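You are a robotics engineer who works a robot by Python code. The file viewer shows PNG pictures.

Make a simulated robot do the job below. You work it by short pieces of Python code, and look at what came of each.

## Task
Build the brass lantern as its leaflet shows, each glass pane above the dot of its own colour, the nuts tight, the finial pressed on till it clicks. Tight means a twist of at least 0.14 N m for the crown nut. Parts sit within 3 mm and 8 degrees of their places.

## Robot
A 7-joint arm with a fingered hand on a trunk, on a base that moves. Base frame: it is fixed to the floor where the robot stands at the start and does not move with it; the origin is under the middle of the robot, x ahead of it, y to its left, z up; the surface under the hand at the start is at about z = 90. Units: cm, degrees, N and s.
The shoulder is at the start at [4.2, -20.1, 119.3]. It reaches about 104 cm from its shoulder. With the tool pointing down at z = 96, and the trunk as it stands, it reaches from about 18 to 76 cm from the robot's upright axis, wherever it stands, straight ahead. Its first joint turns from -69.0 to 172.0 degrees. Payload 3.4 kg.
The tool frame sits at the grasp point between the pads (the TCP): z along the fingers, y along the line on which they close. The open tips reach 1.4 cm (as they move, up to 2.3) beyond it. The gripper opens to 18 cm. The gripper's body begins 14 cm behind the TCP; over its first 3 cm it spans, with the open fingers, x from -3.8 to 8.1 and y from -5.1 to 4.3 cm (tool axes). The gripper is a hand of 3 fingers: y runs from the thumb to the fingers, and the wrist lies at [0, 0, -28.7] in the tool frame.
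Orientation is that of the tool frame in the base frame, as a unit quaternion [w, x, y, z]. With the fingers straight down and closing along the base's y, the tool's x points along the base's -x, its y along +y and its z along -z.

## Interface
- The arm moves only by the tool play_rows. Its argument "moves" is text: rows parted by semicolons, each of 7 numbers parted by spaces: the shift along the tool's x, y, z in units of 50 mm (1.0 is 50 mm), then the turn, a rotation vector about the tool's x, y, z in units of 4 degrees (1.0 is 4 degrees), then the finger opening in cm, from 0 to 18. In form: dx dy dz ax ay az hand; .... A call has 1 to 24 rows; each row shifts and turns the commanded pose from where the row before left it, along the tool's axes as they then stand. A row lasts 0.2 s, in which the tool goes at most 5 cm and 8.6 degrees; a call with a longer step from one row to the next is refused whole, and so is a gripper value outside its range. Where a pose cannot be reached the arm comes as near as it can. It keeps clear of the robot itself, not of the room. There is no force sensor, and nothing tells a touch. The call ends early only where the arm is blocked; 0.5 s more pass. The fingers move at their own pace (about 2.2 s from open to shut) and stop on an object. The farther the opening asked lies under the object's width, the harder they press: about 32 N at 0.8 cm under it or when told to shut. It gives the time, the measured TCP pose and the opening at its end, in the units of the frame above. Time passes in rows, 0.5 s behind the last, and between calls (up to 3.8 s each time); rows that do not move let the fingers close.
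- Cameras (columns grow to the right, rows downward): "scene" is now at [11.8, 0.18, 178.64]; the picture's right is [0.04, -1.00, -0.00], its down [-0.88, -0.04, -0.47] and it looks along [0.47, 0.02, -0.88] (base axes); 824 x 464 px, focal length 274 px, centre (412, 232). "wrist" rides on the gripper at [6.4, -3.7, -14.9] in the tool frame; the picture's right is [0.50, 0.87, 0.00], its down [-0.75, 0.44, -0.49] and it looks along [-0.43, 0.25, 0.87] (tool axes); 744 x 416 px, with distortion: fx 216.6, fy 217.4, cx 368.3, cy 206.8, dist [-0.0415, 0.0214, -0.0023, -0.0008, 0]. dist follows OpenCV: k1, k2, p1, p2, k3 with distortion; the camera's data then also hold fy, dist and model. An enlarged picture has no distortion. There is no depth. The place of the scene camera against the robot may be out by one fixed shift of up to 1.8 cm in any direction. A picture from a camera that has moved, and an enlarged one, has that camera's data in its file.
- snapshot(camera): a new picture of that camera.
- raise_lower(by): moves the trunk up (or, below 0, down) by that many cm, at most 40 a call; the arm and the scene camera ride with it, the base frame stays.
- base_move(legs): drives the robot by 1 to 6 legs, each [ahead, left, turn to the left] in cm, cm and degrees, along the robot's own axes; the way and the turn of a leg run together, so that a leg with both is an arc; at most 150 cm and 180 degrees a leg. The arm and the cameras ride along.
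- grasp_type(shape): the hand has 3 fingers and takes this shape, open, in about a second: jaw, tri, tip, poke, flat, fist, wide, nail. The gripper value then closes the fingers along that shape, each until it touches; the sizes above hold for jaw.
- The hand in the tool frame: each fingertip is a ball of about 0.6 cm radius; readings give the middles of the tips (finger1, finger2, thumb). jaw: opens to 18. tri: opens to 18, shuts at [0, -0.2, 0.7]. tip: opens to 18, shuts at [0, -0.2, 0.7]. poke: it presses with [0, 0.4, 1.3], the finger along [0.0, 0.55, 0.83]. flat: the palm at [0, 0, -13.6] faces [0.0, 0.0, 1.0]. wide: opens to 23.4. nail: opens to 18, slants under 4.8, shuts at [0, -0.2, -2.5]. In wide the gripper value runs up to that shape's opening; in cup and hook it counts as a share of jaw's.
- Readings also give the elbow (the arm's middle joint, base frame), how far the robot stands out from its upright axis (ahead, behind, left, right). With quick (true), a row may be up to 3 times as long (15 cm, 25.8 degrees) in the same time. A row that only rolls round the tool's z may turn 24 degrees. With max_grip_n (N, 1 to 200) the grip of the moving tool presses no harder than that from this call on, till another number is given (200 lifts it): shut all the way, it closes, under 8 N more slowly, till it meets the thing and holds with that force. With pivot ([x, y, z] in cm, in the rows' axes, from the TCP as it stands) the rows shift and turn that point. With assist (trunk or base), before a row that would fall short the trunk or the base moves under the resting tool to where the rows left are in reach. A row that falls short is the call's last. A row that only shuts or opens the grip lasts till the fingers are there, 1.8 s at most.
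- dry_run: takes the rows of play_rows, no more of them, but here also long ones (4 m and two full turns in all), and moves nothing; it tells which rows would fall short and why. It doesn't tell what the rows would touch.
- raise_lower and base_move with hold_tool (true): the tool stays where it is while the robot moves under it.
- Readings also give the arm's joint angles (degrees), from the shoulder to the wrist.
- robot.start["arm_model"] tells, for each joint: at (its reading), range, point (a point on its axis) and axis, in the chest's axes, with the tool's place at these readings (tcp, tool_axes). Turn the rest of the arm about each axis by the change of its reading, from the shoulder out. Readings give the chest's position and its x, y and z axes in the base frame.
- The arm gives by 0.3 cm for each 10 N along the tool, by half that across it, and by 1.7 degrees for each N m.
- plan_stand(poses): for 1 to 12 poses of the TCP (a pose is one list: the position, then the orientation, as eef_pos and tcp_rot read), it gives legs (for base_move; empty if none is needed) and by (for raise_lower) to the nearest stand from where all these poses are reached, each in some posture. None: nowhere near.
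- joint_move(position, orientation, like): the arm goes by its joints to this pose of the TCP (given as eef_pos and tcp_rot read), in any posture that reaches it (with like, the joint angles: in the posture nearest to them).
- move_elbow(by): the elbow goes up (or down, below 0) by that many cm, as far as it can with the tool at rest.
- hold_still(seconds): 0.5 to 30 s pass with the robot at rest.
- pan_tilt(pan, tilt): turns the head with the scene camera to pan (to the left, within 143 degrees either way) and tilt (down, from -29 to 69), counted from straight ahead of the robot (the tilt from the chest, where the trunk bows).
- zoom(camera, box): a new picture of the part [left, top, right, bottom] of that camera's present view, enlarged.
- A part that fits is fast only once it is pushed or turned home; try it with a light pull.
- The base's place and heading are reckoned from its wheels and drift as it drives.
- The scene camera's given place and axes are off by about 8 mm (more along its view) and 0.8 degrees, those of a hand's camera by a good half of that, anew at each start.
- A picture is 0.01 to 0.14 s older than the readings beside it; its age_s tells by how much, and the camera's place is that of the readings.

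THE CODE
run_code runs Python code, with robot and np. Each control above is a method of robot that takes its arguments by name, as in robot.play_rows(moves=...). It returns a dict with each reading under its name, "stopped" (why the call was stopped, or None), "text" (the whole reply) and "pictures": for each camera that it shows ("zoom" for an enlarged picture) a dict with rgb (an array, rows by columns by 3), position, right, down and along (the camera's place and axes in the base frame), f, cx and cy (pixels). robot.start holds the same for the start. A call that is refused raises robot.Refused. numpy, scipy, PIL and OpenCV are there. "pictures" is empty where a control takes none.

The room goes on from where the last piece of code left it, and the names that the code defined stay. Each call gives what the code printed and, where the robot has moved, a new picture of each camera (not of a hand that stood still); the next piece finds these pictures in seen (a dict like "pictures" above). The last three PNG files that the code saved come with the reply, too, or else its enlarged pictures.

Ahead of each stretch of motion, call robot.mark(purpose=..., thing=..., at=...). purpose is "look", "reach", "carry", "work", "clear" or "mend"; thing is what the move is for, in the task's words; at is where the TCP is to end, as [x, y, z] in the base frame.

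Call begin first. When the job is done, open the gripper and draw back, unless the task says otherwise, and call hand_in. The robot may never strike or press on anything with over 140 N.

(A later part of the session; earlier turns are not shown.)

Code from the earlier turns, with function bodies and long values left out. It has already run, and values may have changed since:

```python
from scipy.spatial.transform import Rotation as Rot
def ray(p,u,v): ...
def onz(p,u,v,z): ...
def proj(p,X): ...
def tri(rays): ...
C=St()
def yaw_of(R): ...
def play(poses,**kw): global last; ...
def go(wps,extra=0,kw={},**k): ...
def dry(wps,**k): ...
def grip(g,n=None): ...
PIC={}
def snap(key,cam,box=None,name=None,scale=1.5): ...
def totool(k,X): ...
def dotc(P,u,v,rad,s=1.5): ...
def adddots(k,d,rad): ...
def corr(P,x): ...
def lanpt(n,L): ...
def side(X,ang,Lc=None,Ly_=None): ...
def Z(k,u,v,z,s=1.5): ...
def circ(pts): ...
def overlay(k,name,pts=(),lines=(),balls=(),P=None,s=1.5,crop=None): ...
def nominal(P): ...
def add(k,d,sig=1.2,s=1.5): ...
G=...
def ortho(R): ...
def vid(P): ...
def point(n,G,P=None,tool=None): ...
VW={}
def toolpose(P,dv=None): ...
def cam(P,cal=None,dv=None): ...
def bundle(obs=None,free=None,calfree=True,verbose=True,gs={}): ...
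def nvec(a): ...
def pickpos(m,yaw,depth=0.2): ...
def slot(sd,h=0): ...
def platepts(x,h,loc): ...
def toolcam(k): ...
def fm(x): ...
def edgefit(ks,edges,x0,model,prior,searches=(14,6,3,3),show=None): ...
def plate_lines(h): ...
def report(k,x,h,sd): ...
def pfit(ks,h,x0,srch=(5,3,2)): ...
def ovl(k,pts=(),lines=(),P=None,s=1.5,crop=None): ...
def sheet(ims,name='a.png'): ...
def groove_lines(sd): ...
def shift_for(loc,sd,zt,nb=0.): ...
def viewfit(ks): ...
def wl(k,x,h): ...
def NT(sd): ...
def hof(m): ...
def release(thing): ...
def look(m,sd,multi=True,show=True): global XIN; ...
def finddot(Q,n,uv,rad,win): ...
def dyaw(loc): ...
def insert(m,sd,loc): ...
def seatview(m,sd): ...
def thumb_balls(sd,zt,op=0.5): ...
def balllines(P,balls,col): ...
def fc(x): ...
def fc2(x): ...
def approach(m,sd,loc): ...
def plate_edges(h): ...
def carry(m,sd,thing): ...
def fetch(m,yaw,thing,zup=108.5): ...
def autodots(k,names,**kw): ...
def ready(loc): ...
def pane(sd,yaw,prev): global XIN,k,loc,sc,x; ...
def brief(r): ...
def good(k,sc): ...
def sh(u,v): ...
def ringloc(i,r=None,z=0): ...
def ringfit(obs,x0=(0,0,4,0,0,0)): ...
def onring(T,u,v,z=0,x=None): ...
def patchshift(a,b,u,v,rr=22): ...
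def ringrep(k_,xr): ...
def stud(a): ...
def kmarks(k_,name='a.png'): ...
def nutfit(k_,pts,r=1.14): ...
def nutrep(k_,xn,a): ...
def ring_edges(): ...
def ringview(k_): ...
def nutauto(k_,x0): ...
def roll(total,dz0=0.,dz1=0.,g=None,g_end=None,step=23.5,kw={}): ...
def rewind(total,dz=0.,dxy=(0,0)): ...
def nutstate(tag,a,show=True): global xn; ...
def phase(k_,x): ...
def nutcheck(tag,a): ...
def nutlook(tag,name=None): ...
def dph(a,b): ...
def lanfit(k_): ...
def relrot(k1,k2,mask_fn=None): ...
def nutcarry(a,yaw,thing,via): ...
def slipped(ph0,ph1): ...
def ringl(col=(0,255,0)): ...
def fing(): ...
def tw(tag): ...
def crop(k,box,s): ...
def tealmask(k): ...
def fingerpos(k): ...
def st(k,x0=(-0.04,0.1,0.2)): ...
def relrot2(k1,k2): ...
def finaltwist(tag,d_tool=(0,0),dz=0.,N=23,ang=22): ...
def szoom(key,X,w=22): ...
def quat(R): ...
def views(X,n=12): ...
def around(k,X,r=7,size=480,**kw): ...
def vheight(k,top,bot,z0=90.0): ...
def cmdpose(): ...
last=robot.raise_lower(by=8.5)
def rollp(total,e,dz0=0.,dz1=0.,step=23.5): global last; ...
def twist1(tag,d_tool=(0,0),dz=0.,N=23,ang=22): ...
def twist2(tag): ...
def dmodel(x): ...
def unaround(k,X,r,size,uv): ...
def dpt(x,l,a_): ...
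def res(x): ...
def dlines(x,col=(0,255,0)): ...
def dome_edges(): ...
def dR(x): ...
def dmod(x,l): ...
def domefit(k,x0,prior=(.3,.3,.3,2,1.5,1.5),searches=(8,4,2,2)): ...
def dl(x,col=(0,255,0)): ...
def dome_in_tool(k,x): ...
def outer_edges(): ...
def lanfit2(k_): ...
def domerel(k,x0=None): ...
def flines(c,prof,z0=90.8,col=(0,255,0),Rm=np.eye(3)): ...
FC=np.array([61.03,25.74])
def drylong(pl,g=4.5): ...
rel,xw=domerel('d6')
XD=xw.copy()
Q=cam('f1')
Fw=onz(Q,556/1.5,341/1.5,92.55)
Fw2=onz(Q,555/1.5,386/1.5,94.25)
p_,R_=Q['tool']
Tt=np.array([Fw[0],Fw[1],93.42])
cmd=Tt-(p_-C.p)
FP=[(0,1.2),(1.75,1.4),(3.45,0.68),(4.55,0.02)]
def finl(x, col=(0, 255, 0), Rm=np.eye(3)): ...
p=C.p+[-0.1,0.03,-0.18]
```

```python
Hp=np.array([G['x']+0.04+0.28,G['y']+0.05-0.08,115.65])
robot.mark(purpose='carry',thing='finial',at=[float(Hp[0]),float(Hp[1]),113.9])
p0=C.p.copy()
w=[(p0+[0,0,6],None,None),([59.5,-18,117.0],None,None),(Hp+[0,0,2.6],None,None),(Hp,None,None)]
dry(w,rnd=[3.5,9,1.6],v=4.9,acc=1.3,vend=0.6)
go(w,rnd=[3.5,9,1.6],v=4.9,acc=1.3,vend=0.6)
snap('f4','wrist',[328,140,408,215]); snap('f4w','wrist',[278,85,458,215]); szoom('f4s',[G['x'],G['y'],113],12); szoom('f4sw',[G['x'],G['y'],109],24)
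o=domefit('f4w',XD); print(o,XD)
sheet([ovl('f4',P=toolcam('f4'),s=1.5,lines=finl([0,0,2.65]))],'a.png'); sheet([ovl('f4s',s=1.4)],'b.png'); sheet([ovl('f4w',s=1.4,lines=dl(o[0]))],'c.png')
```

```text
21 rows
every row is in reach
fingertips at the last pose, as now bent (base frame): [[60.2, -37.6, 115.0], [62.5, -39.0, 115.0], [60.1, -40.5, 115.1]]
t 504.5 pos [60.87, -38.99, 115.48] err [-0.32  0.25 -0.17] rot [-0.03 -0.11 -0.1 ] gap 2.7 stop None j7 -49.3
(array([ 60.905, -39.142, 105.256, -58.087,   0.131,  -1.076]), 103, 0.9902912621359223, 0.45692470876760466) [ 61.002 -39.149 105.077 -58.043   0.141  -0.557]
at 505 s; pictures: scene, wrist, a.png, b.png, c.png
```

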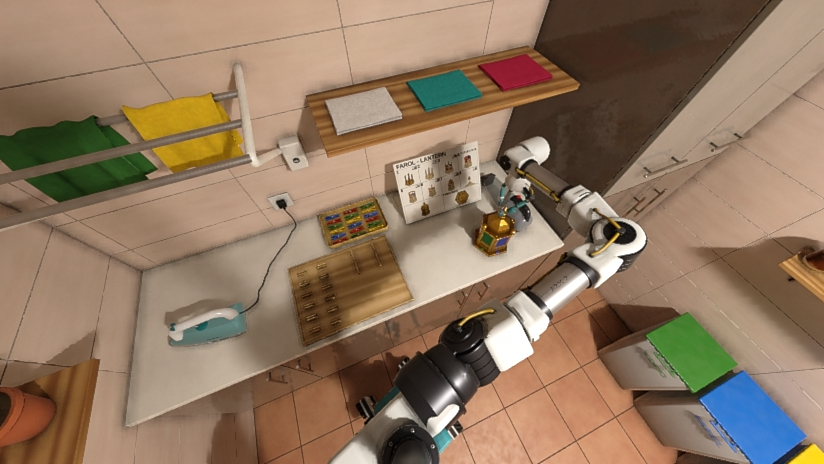

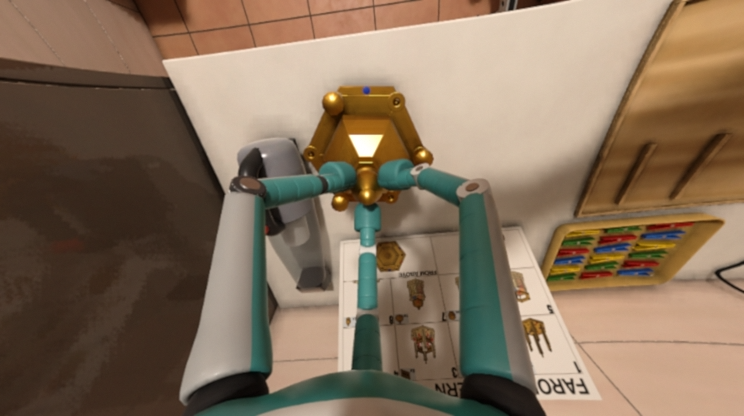

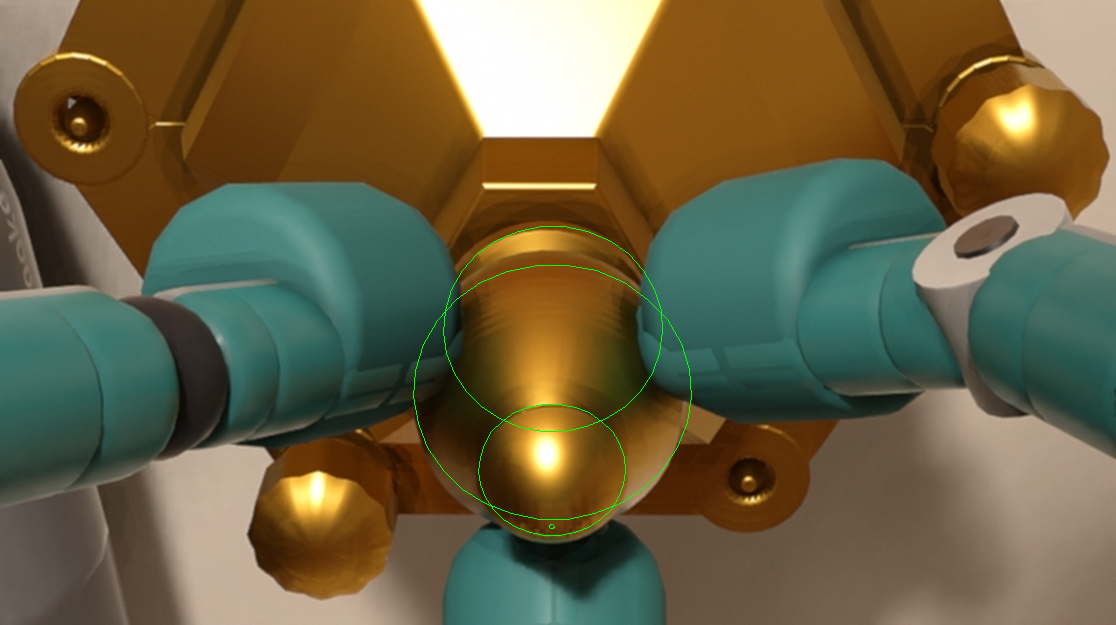

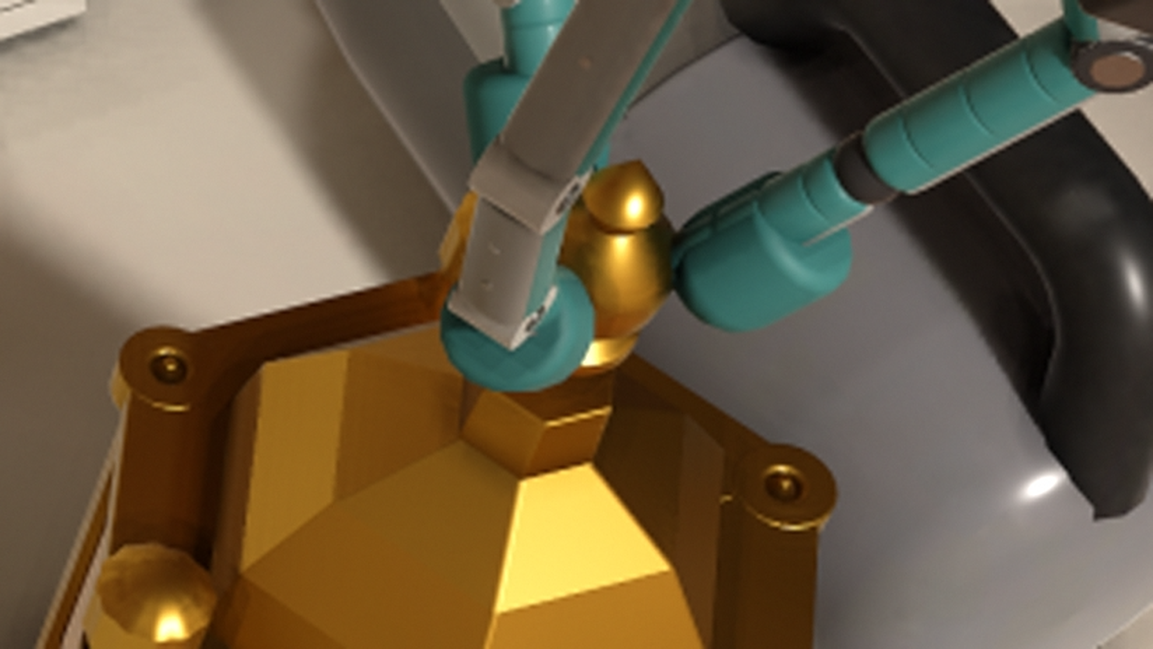

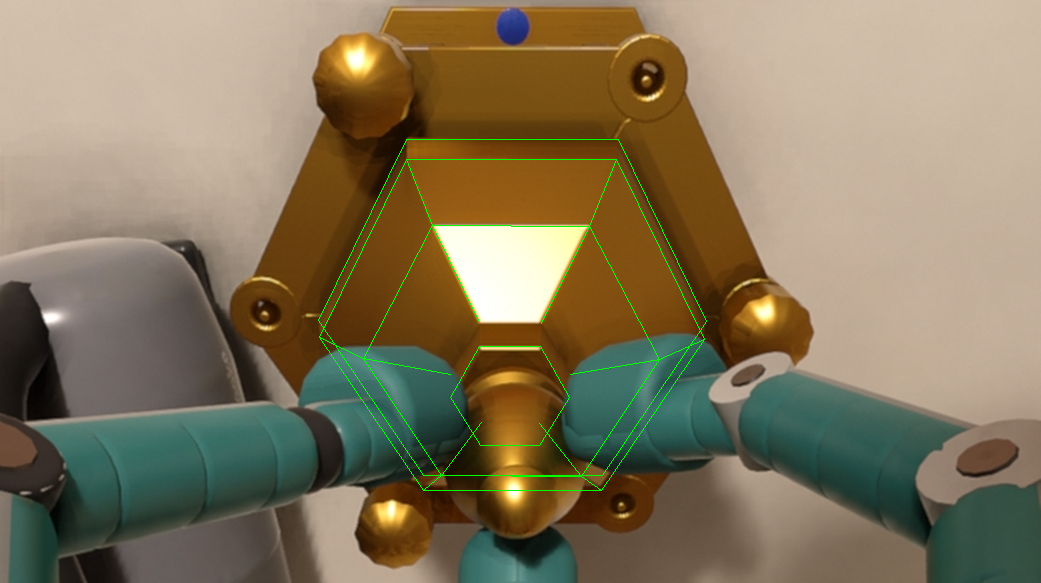

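```python
snap('f4z','wrist',[348,158,388,208]); szoom('f4sz',[G['x']+0.1,G['y'],113.6],6)
Qw=cam('f4'); Qs=cam('f4s')
# boss top: near corners in the hand picture, and in the head picture
bw=[onz(Qw,483/1.5,184/1.5,111.25),onz(Qw,597/1.5,184/1.5,111.25)]; bc=(bw[0]+bw[1])/2+1.12*nvec(1.9); print('boss top from the hand camera',bc,np.linalg.norm(bw[0]-bw[1]))
print('boss corners',tri([ray(Qw,483/1.5,185/1.5),ray(Qs,610/1.4,409/1.4)]),tri([ray(Qw,597/1.5,185/1.5),ray(Qs,546/1.4,424/1.4)]))
p_,R_=Qw['tool']; print('tool',p_,p_-C.p)
ft=p_+R_@np.array([0,0,2.75]); print('foot if on the axis',ft)
Rm=np.eye(3)
L=flines(ft[:2],[(0,1.2),(0.25,1.2),(1.75,1.4),(3.45,0.68),(4.55,0.02)],z0=ft[2])+[([bc+1.29*nvec(31.9+a_) for a_ in range(0,361,60)],(0,255,255))]
sheet([ovl('f4z',s=1.6,lines=L)],'a.png'); sheet([ovl('f4sz',s=1.4,lines=L)],'b.png')
```

```text
boss top from the hand camera [ 60.895 -39.139 111.25 ] 1.3015166963743539
boss corners (array([ 59.813, -39.819, 111.285]), [0.01, 0.01]) (array([ 59.75 , -38.521, 111.352]), [0.02, 0.02])
tool [ 60.909 -38.979 115.54 ] [-0.279  0.26  -0.11 ]
foot if on the axis [ 60.916 -38.981 112.79 ]
at 505 s; pictures: a.png, b.png
```

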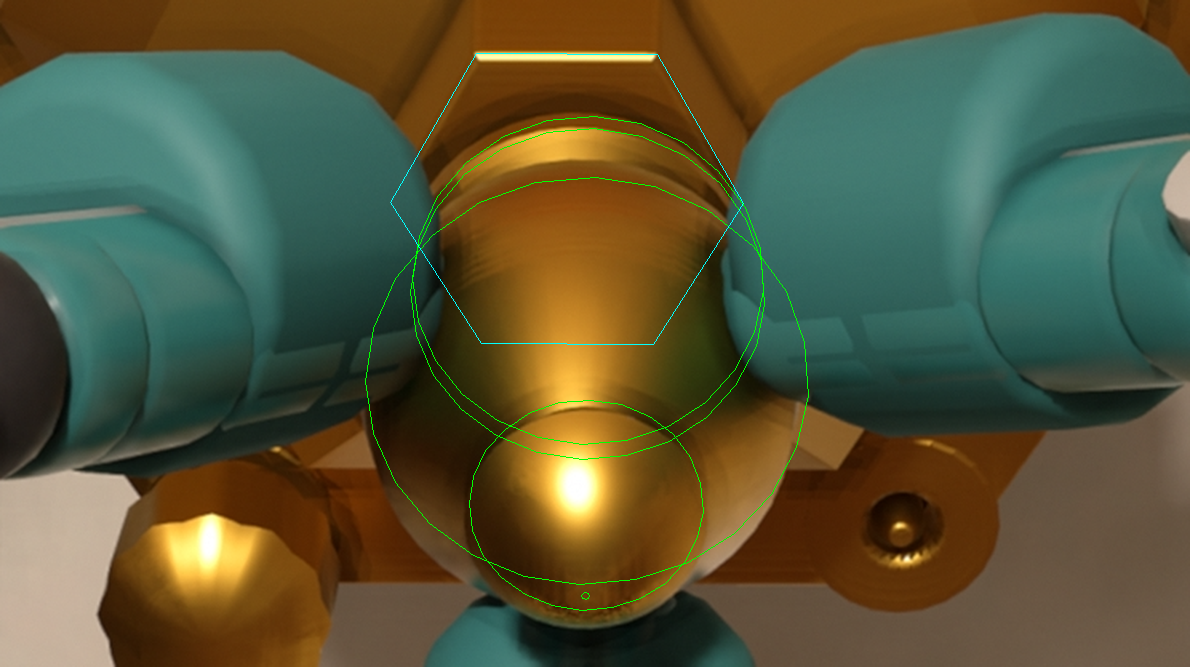

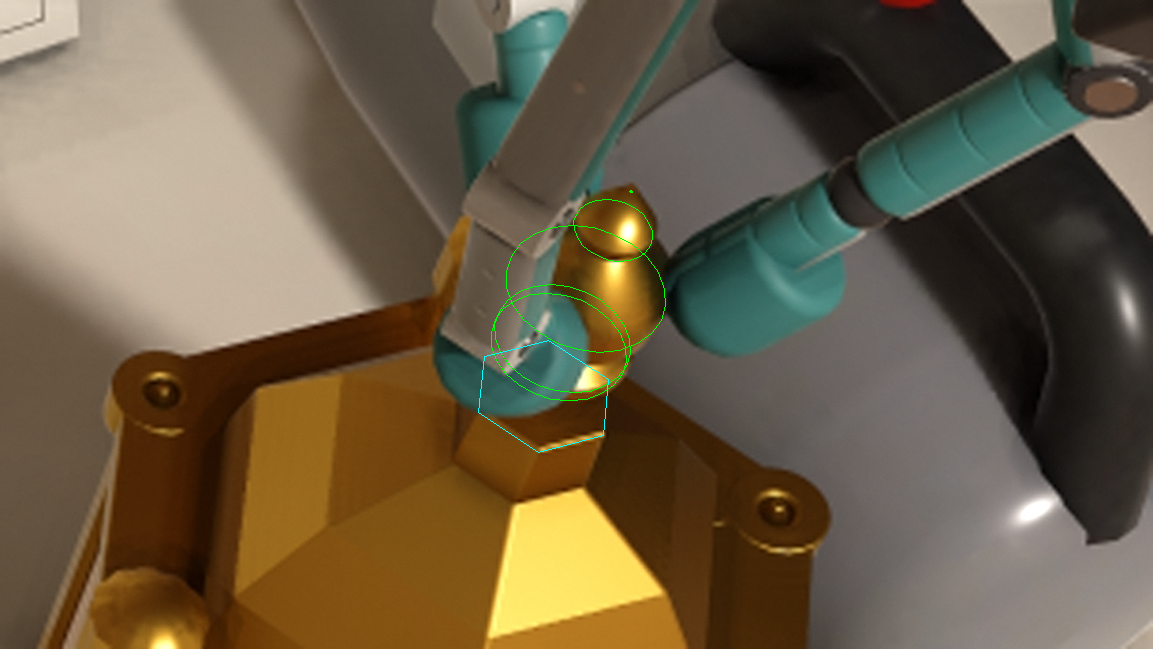

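```python
def finstate(tag,show=True):
    snap(tag+'z','wrist',[348,158,388,208]); snap(tag+'w','wrist',[278,85,458,215]); szoom(tag+'s',[G['x']+0.1,G['y'],112.6],12)
    k=tag+'w'; VW.pop(vid(PIC[k]),None); Q=cam(k); p=Q['tool'][0]
    def model(x,l): l=np.array(l,float); return (l-p-x[:3])@Rot.from_rotvec(np.radians(x[3:])).as_matrix()+p
    o=edgefit([Q],outer_edges(),np.zeros(6),model,np.array([.1,.1,.1,.13,.13,.13]),searches=(5,3,2,2)); VW[vid(PIC[k])]=o[0]
    p_,R_=cam(k)['tool']; d=domefit(k,XD); print(tag,'true tcp',p_,'true-cmd',p_-C.p,'reading-cmd',np.array(last['eef_pos'])-C.p,'dome',d[0][:3],d[0][4:],'tips',last['fingertips'])
    if show: sheet([ovl(tag+'z',P=toolcam(tag+'z'),s=1.3,crop=(150,0,800,542),lines=finl([0,0,2.75])),ovl(tag+'s',s=1.6,crop=(380,100,1000,642))],'a.png')
finstate('f5',False)
p0=C.p.copy()
go([(p0+[-0.02,-0.135,-0.1],None,None),(p0+[-0.02,-0.135,-1.05],None,None)],rnd=0.03,v=0.3,acc=0.16,vend=0.2)
finstate('f6')
```

```text
f5 true tcp [ 60.898 -39.008 115.542] true-cmd [-0.289  0.232 -0.108] reading-cmd [-0.317  0.25  -0.17 ] dome [ 60.911 -39.153 105.403] [ 0.332 -1.654] tips [[1.44, 0.83, 0.58], [-1.5, 0.8, 0.65], [0.06, -1.73, 0.46]]
t 506.0 pos [60.85, -39.17, 114.47] err [-0.32  0.2  -0.13] rot [-0.03 -0.11 -0.1 ] gap 2.73 stop None j7 -49.6
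f6 true tcp [ 60.913 -39.174 114.594] true-cmd [-0.254  0.201 -0.006] reading-cmd [-0.317  0.205 -0.13 ] dome [ 60.922 -39.221 105.12 ] [-0.031 -0.728] tips [[1.44, 0.83, 0.58], [-1.5, 0.8, 0.65], [0.06, -1.73, 0.46]]
at 506 s; pictures: scene, wrist, a.png
```

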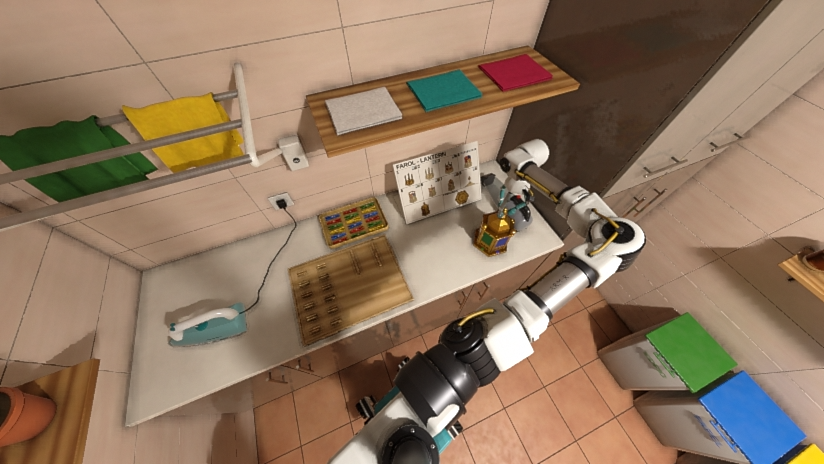

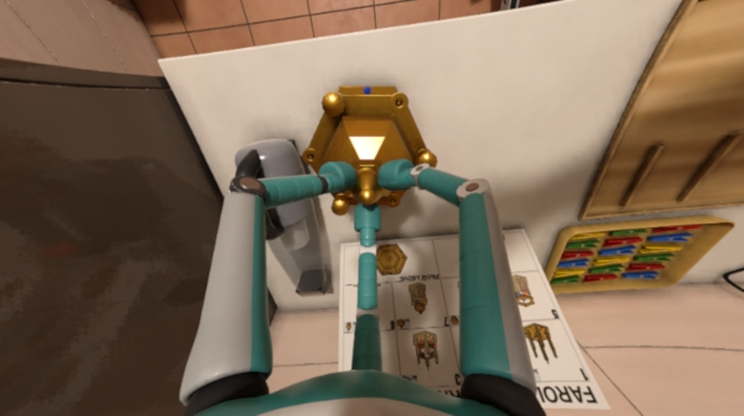

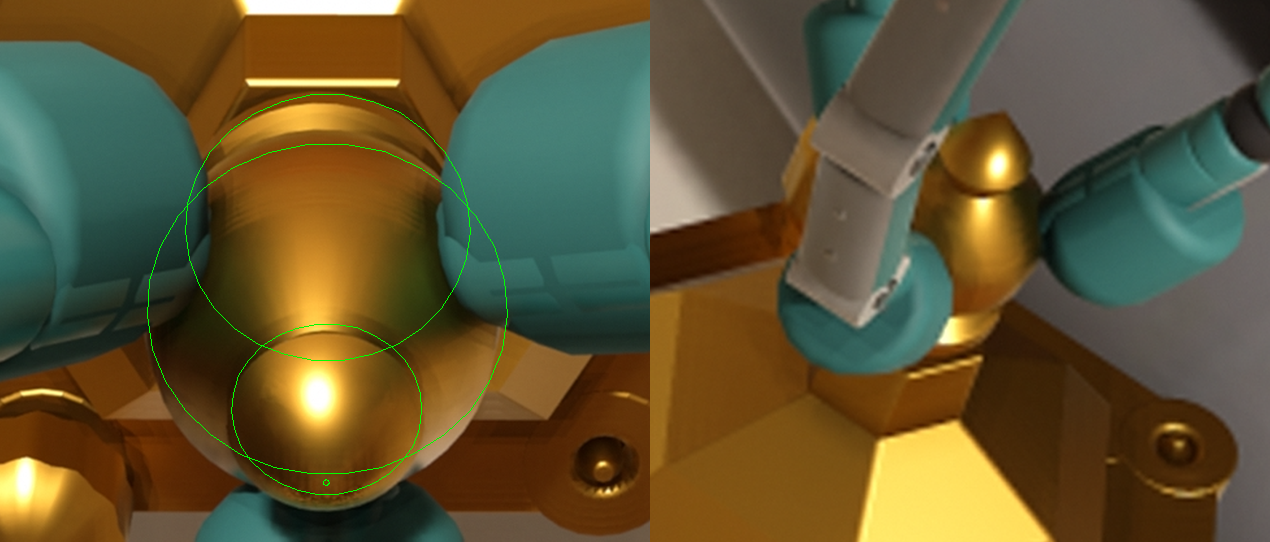

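```python
robot.mark(purpose='work',thing='finial',at=[float(C.p[0]),float(C.p[1]),114.0])
p0=C.p.copy()
play([(p0+[0,0,-d_],C.R,0) for d_ in (0.15,0.35,0.55,0.75,0.92,1.05)],max_grip_n=26)
finstate('f7')
```

```text
t 507.5 pos [60.88, -39.12, 114.07] err [-0.29  0.25  0.52] rot [-0.03 -0.11 -0.13] gap 2.63 stop None j7 -49.7
f7 true tcp [ 60.914 -39.18  114.057] true-cmd [-0.253  0.195  0.507] reading-cmd [-0.287  0.255  0.52 ] dome [ 60.935 -39.232 105.152] [ 0.263 -1.296] tips [[1.44, 0.83, 0.58], [-1.28, 0.73, 0.56], [0.0, -1.66, 0.61]]
at 507 s; pictures: scene, wrist, a.png
```

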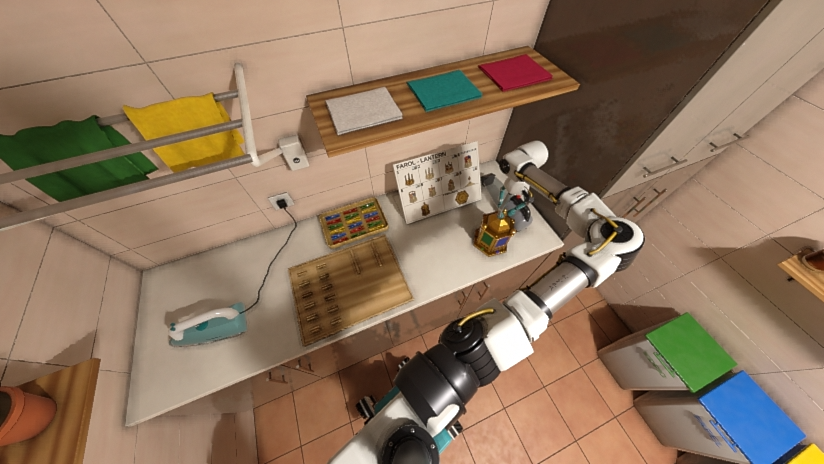

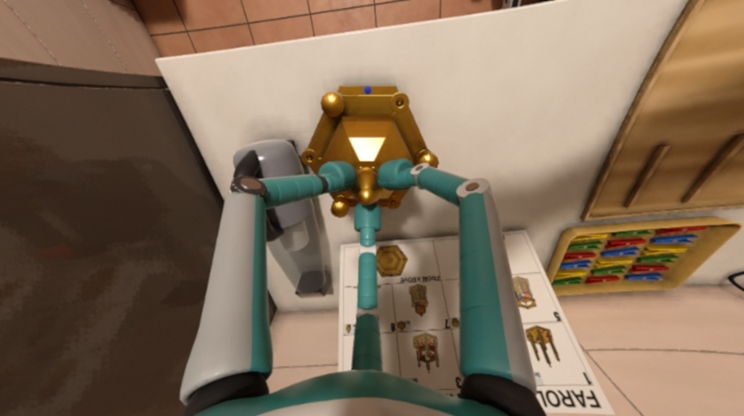

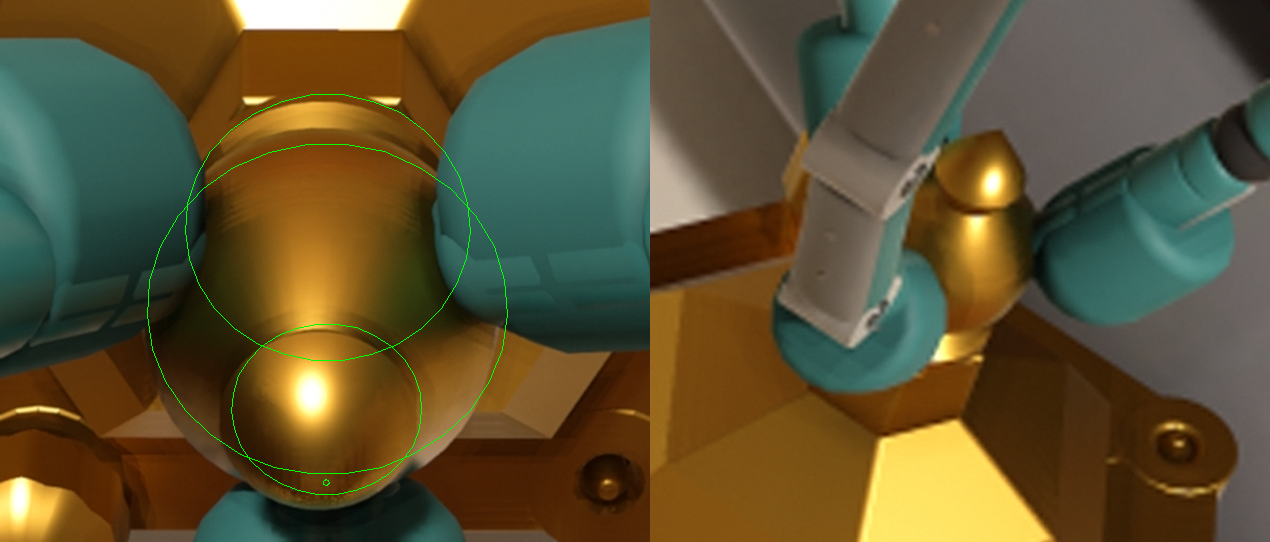

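```python
p0=C.p.copy()
play([(p0+[0,0,-d_],C.R,0) for d_ in (0.15,0.35,0.52)])
finstate('f8')
sheet([crop(k,(230,0,520,200),2.3) for k in ('f7z','f8z')],'b.png')
```

```text
t 508.3 pos [60.88, -39.12, 114.02] err [-0.29  0.25  0.99] rot [-0.19 -0.31 -0.13] gap 2.68 stop None j7 -49.8
f8 true tcp [ 60.918 -39.162 114.008] true-cmd [-0.25   0.213  0.978] reading-cmd [-0.287  0.255  0.99 ] dome [ 60.917 -39.238 105.125] [ 0.021 -0.894] tips [[1.44, 0.83, 0.58], [-1.33, 0.79, 0.55], [0.0, -1.66, 0.61]]
at 508 s; pictures: scene, wrist, a.png, b.png
```

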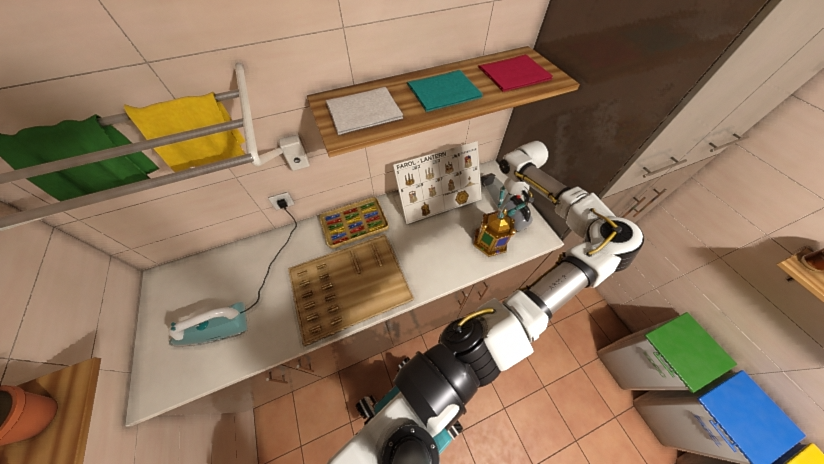

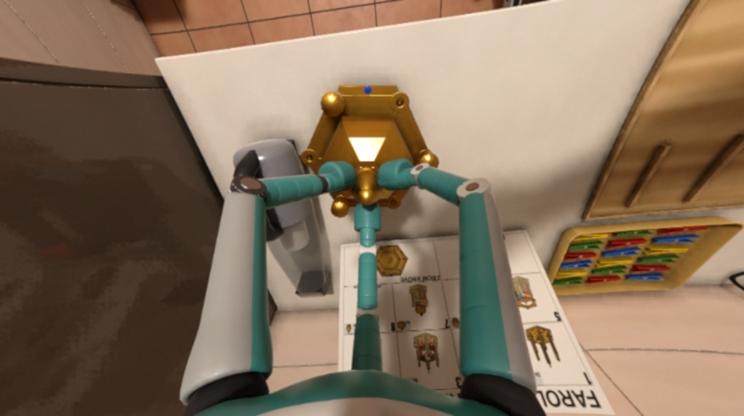

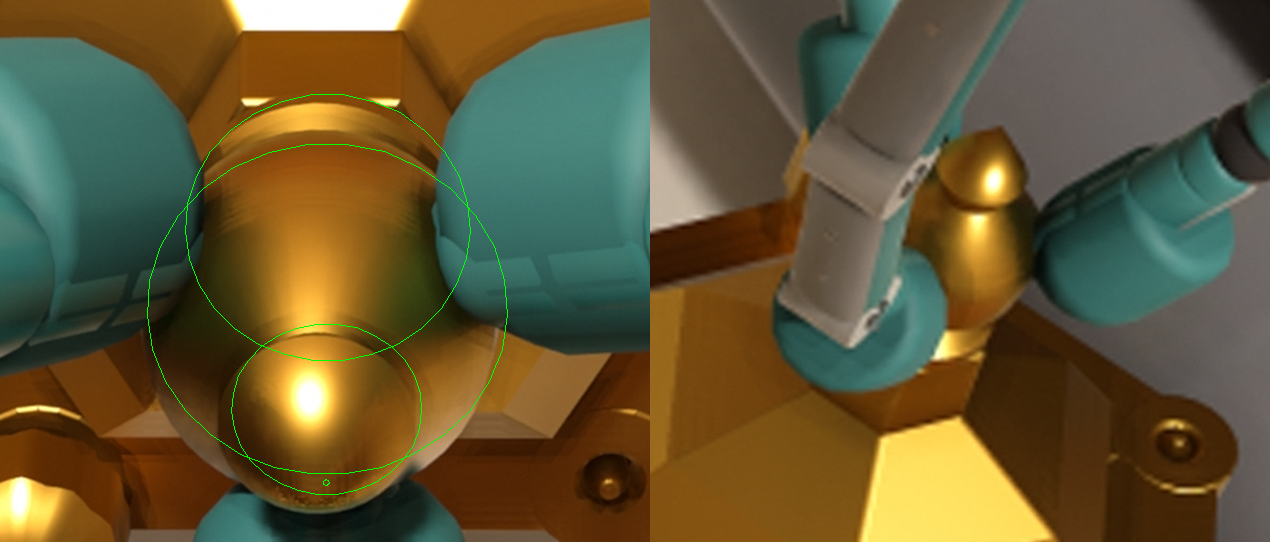

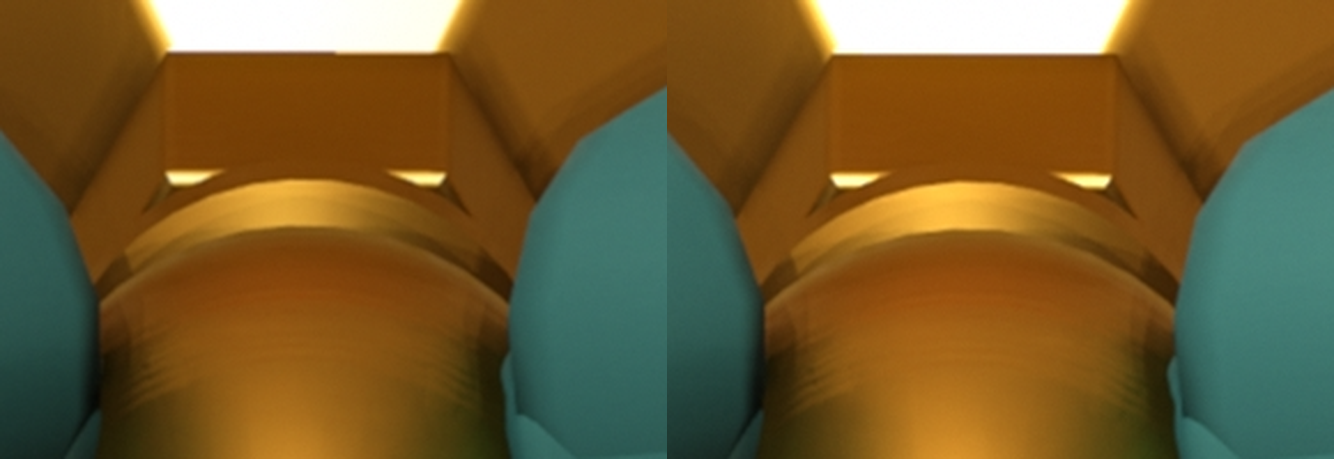

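```python
p0=C.p.copy(); print(p0)
play([(p0+[0,0,d_],C.R,0) for d_ in (0.35,0.75,1.05,1.25,1.36)],max_grip_n=18)
finstate('f9')
sheet([crop(k,(230,0,520,200),2.3) for k in ('f8z','f9z')],'b.png')
sheet([ovl('f8w',s=1.0),ovl('f9w',s=1.0)],'c.png')
```

```text
[ 61.167 -39.375 113.03 ]
t 509.6 pos [60.82, -39.11, 114.2] err [-0.35  0.26 -0.19] rot [-0.08  0.14 -0.24] gap 2.6 stop None j7 -49.6
f9 true tcp [ 60.924 -39.215 114.242] true-cmd [-0.243  0.16  -0.148] reading-cmd [-0.347  0.265 -0.19 ] dome [ 60.91  -39.221 105.187] [ 0.585 -0.89 ] tips [[1.44, 0.73, 0.69], [-1.35, 0.7, 0.59], [-0.02, -1.8, 0.53]]
at 510 s; pictures: scene, wrist, a.png, b.png, c.png
```

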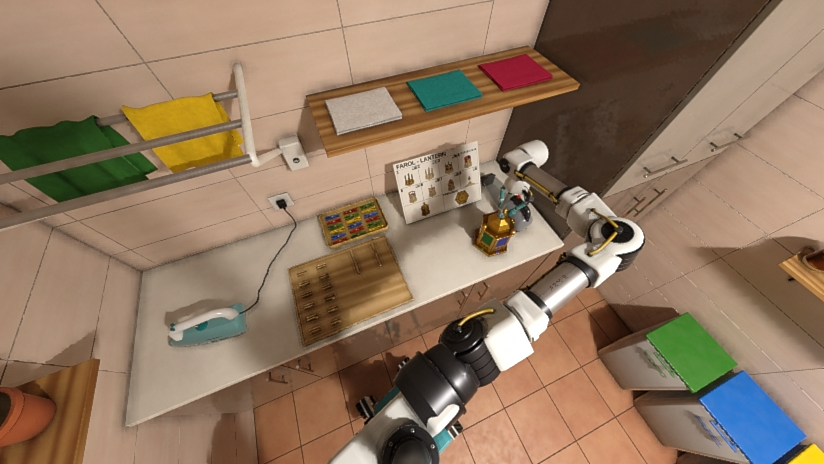

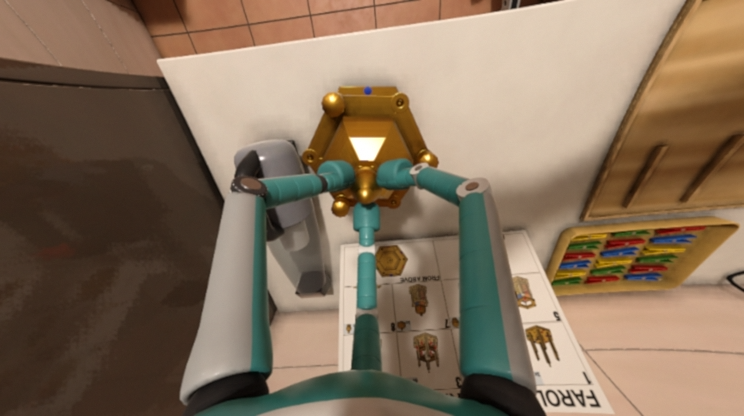

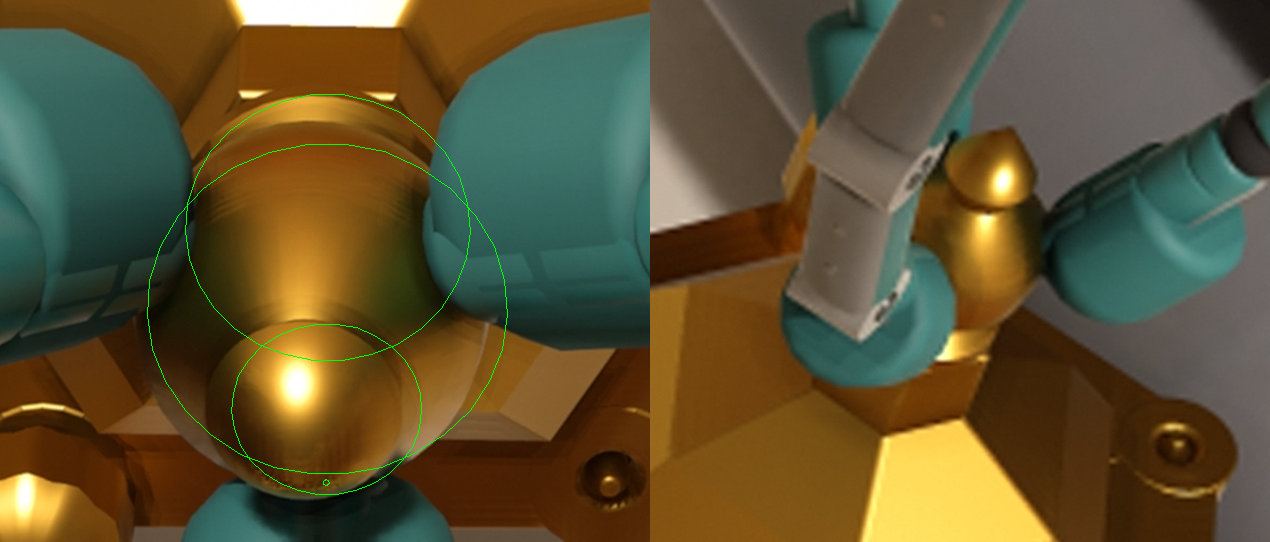

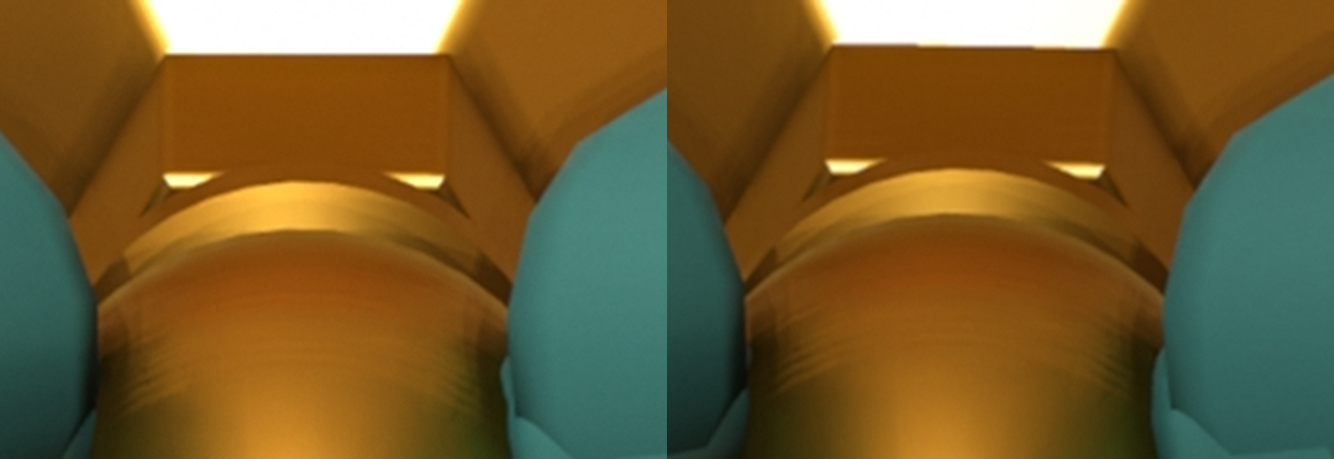

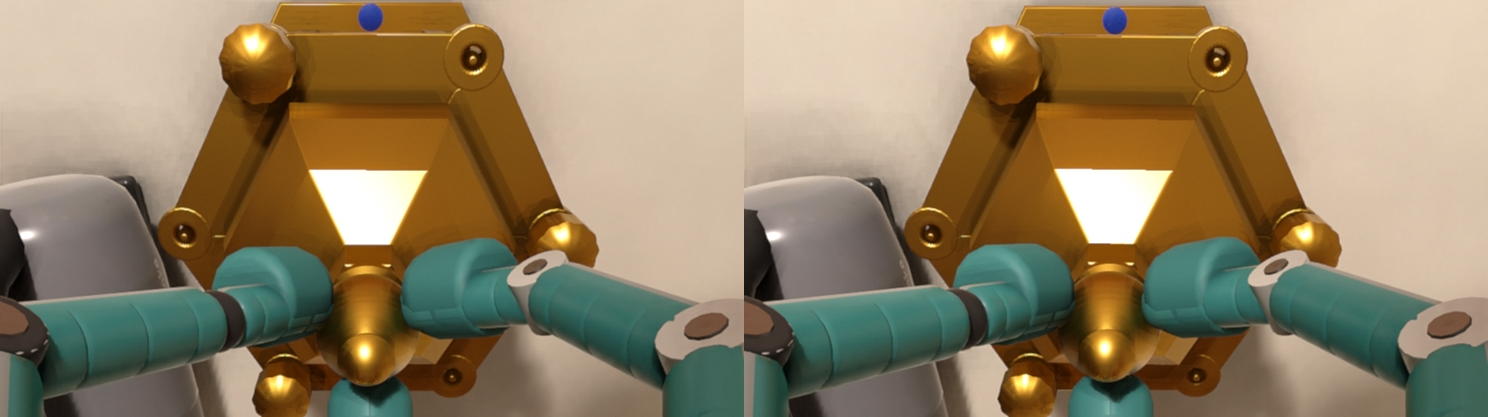

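```python
p0=C.p.copy()
play([(p0+[0,0,d_],C.R,0) for d_ in (0.15,0.3)])
finstate('f10')
sheet([crop(k,(230,0,520,200),2.3) for k in ('f8z','f10z')],'b.png')
sheet([crop(k,(200,0,620,464),1.6) for k in ('f8s','f10s')],'c.png')
```

```text
t 510.4 pos [60.85, -39.15, 114.52] err [-0.32  0.22 -0.17] rot [ 0.    0.   -0.24] gap 2.6 stop None j7 -49.5
f10 true tcp [ 60.799 -39.186 114.494] true-cmd [-0.369  0.189 -0.196] reading-cmd [-0.317  0.225 -0.17 ] dome [ 60.89  -39.193 105.392] [ 0.833 -1.425] tips [[1.44, 0.73, 0.69], [-1.35, 0.7, 0.59], [-0.02, -1.8, 0.53]]
at 510 s; pictures: scene, wrist, a.png, b.png, c.png
```

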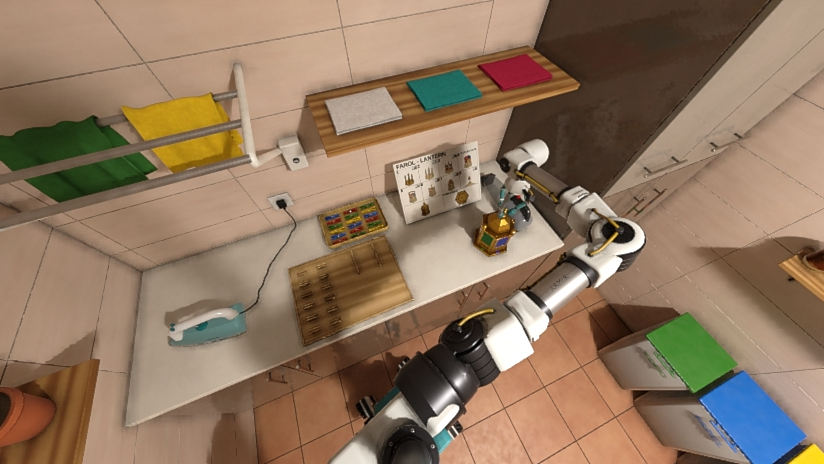

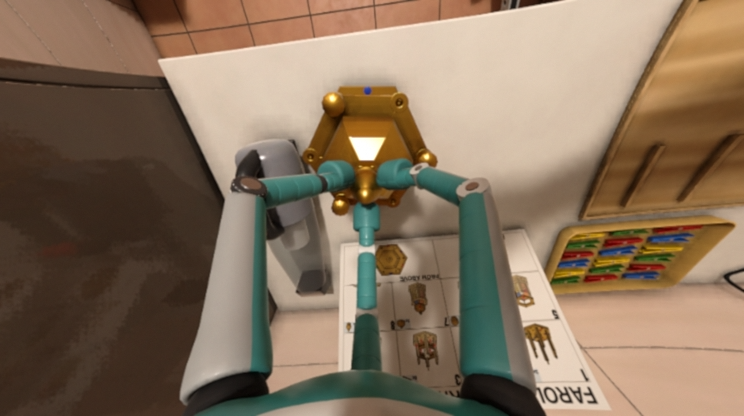

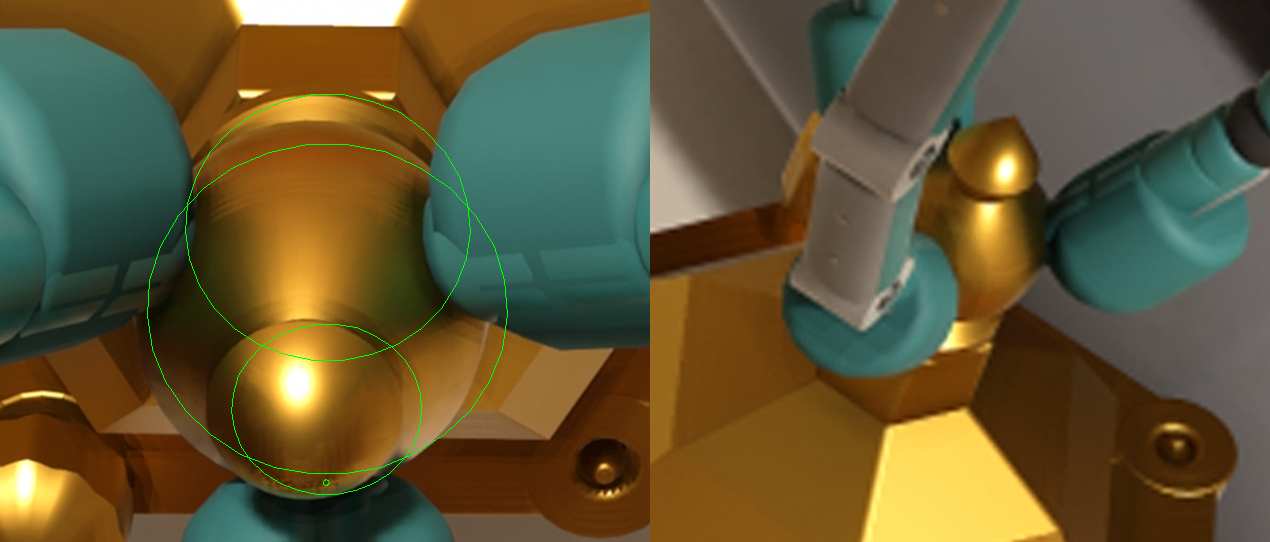

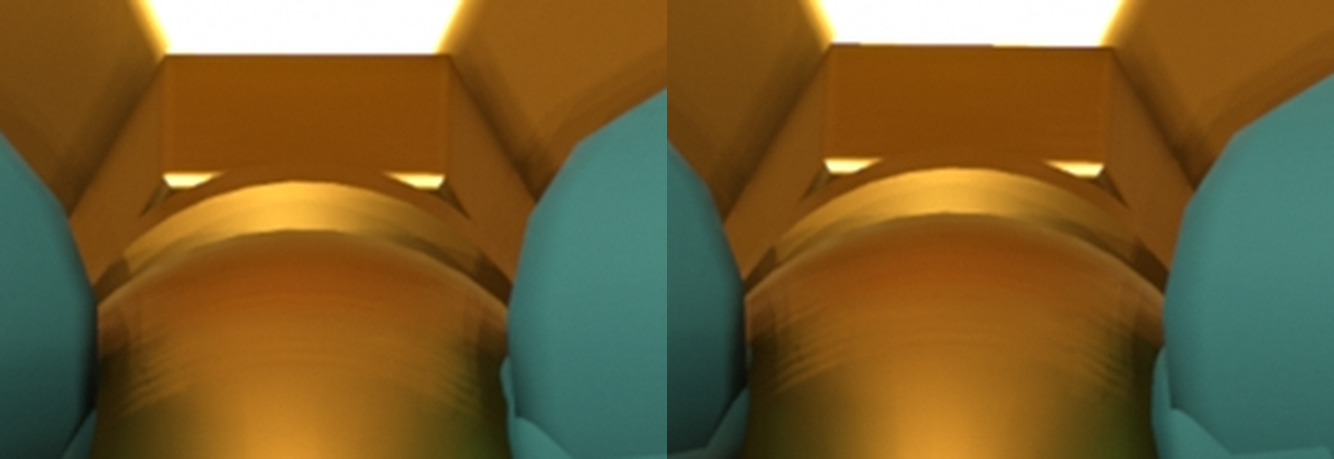

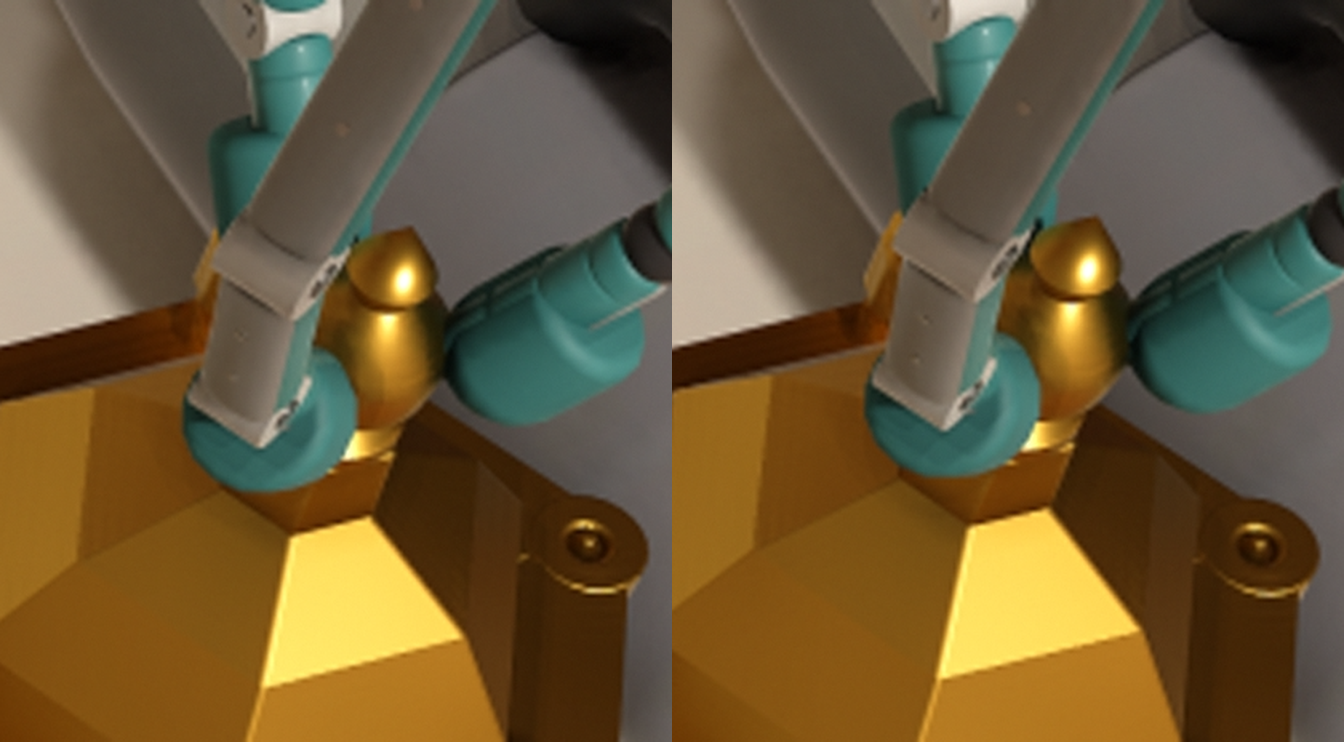

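```python
p0=C.p.copy()
play([(p0+[0,0,-d_],C.R,0) for d_ in (0.2,0.45,0.65,0.8)])
finstate('f11',False)
End=np.array([51.,-19.,117.])
robot.mark(purpose='clear',thing='finial',at=[float(x) for x in End])
p0=C.p.copy()
play([(p0+[0,0,0.15],C.R,5.0)])
p0=C.p.copy()
go([(p0+[0,0,5.2],C.yaw-2,7.0),(End,25,9.0)],rnd=[1.6],v=4.2,acc=1.1,vend=1.0)
szoom('E1',[G['x'],G['y'],103],30); print(lanfit2('E1')); o=domefit('E1',XD); print(o)
Qe=robot.snapshot(camera='wrist'); snap('E2f','wrist'); uv=proj(cam('E2f'),[G['x'],G['y'],104])[0]; print(uv)
snap('E2','wrist',[max(0,uv[0]-150),max(0,uv[1]-100),min(744,uv[0]+150),min(416,uv[1]+110)])
sheet([ovl('E1',s=1.5)],'a.png'); sheet([ovl('E2',s=1.6)],'b.png')
```

```text
t 511.4 pos [60.88, -39.08, 114.05] err [-0.29  0.29  0.16] rot [ 0.    0.   -0.24] gap 2.6 stop None j7 -49.5
f11 true tcp [ 60.729 -39.171 114.111] true-cmd [-0.438  0.204  0.221] reading-cmd [-0.287  0.295  0.16 ] dome [ 60.901 -39.261 105.052] [ 0.24  -2.002] tips [[1.44, 0.8, 0.59], [-1.35, 0.7, 0.59], [-0.02, -1.8, 0.53]]
t 512.2 pos [60.97, -39.18, 114.05] err [-0.2   0.19  0.01] rot [-0.06 -0.22 -0.24] gap 3.21 stop None j7 -49.7
t 514.8 pos [50.63, -18.64, 116.99] err [-0.37  0.36 -0.01] rot [ 0.17 -0.38 -0.09] gap 8.9 stop None j7 21.6
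(array([0.   , 0.028, 0.046]), 51, 0.9019607843137255, 0.414839240784239)
(array([ 61.093, -39.443, 104.844, -58.431,  -1.707,  -1.649]), 117, 0.9743589743589743, 0.43553756441472136)
[306.13  264.071]
at 515 s; pictures: scene, wrist, a.png, b.png
```

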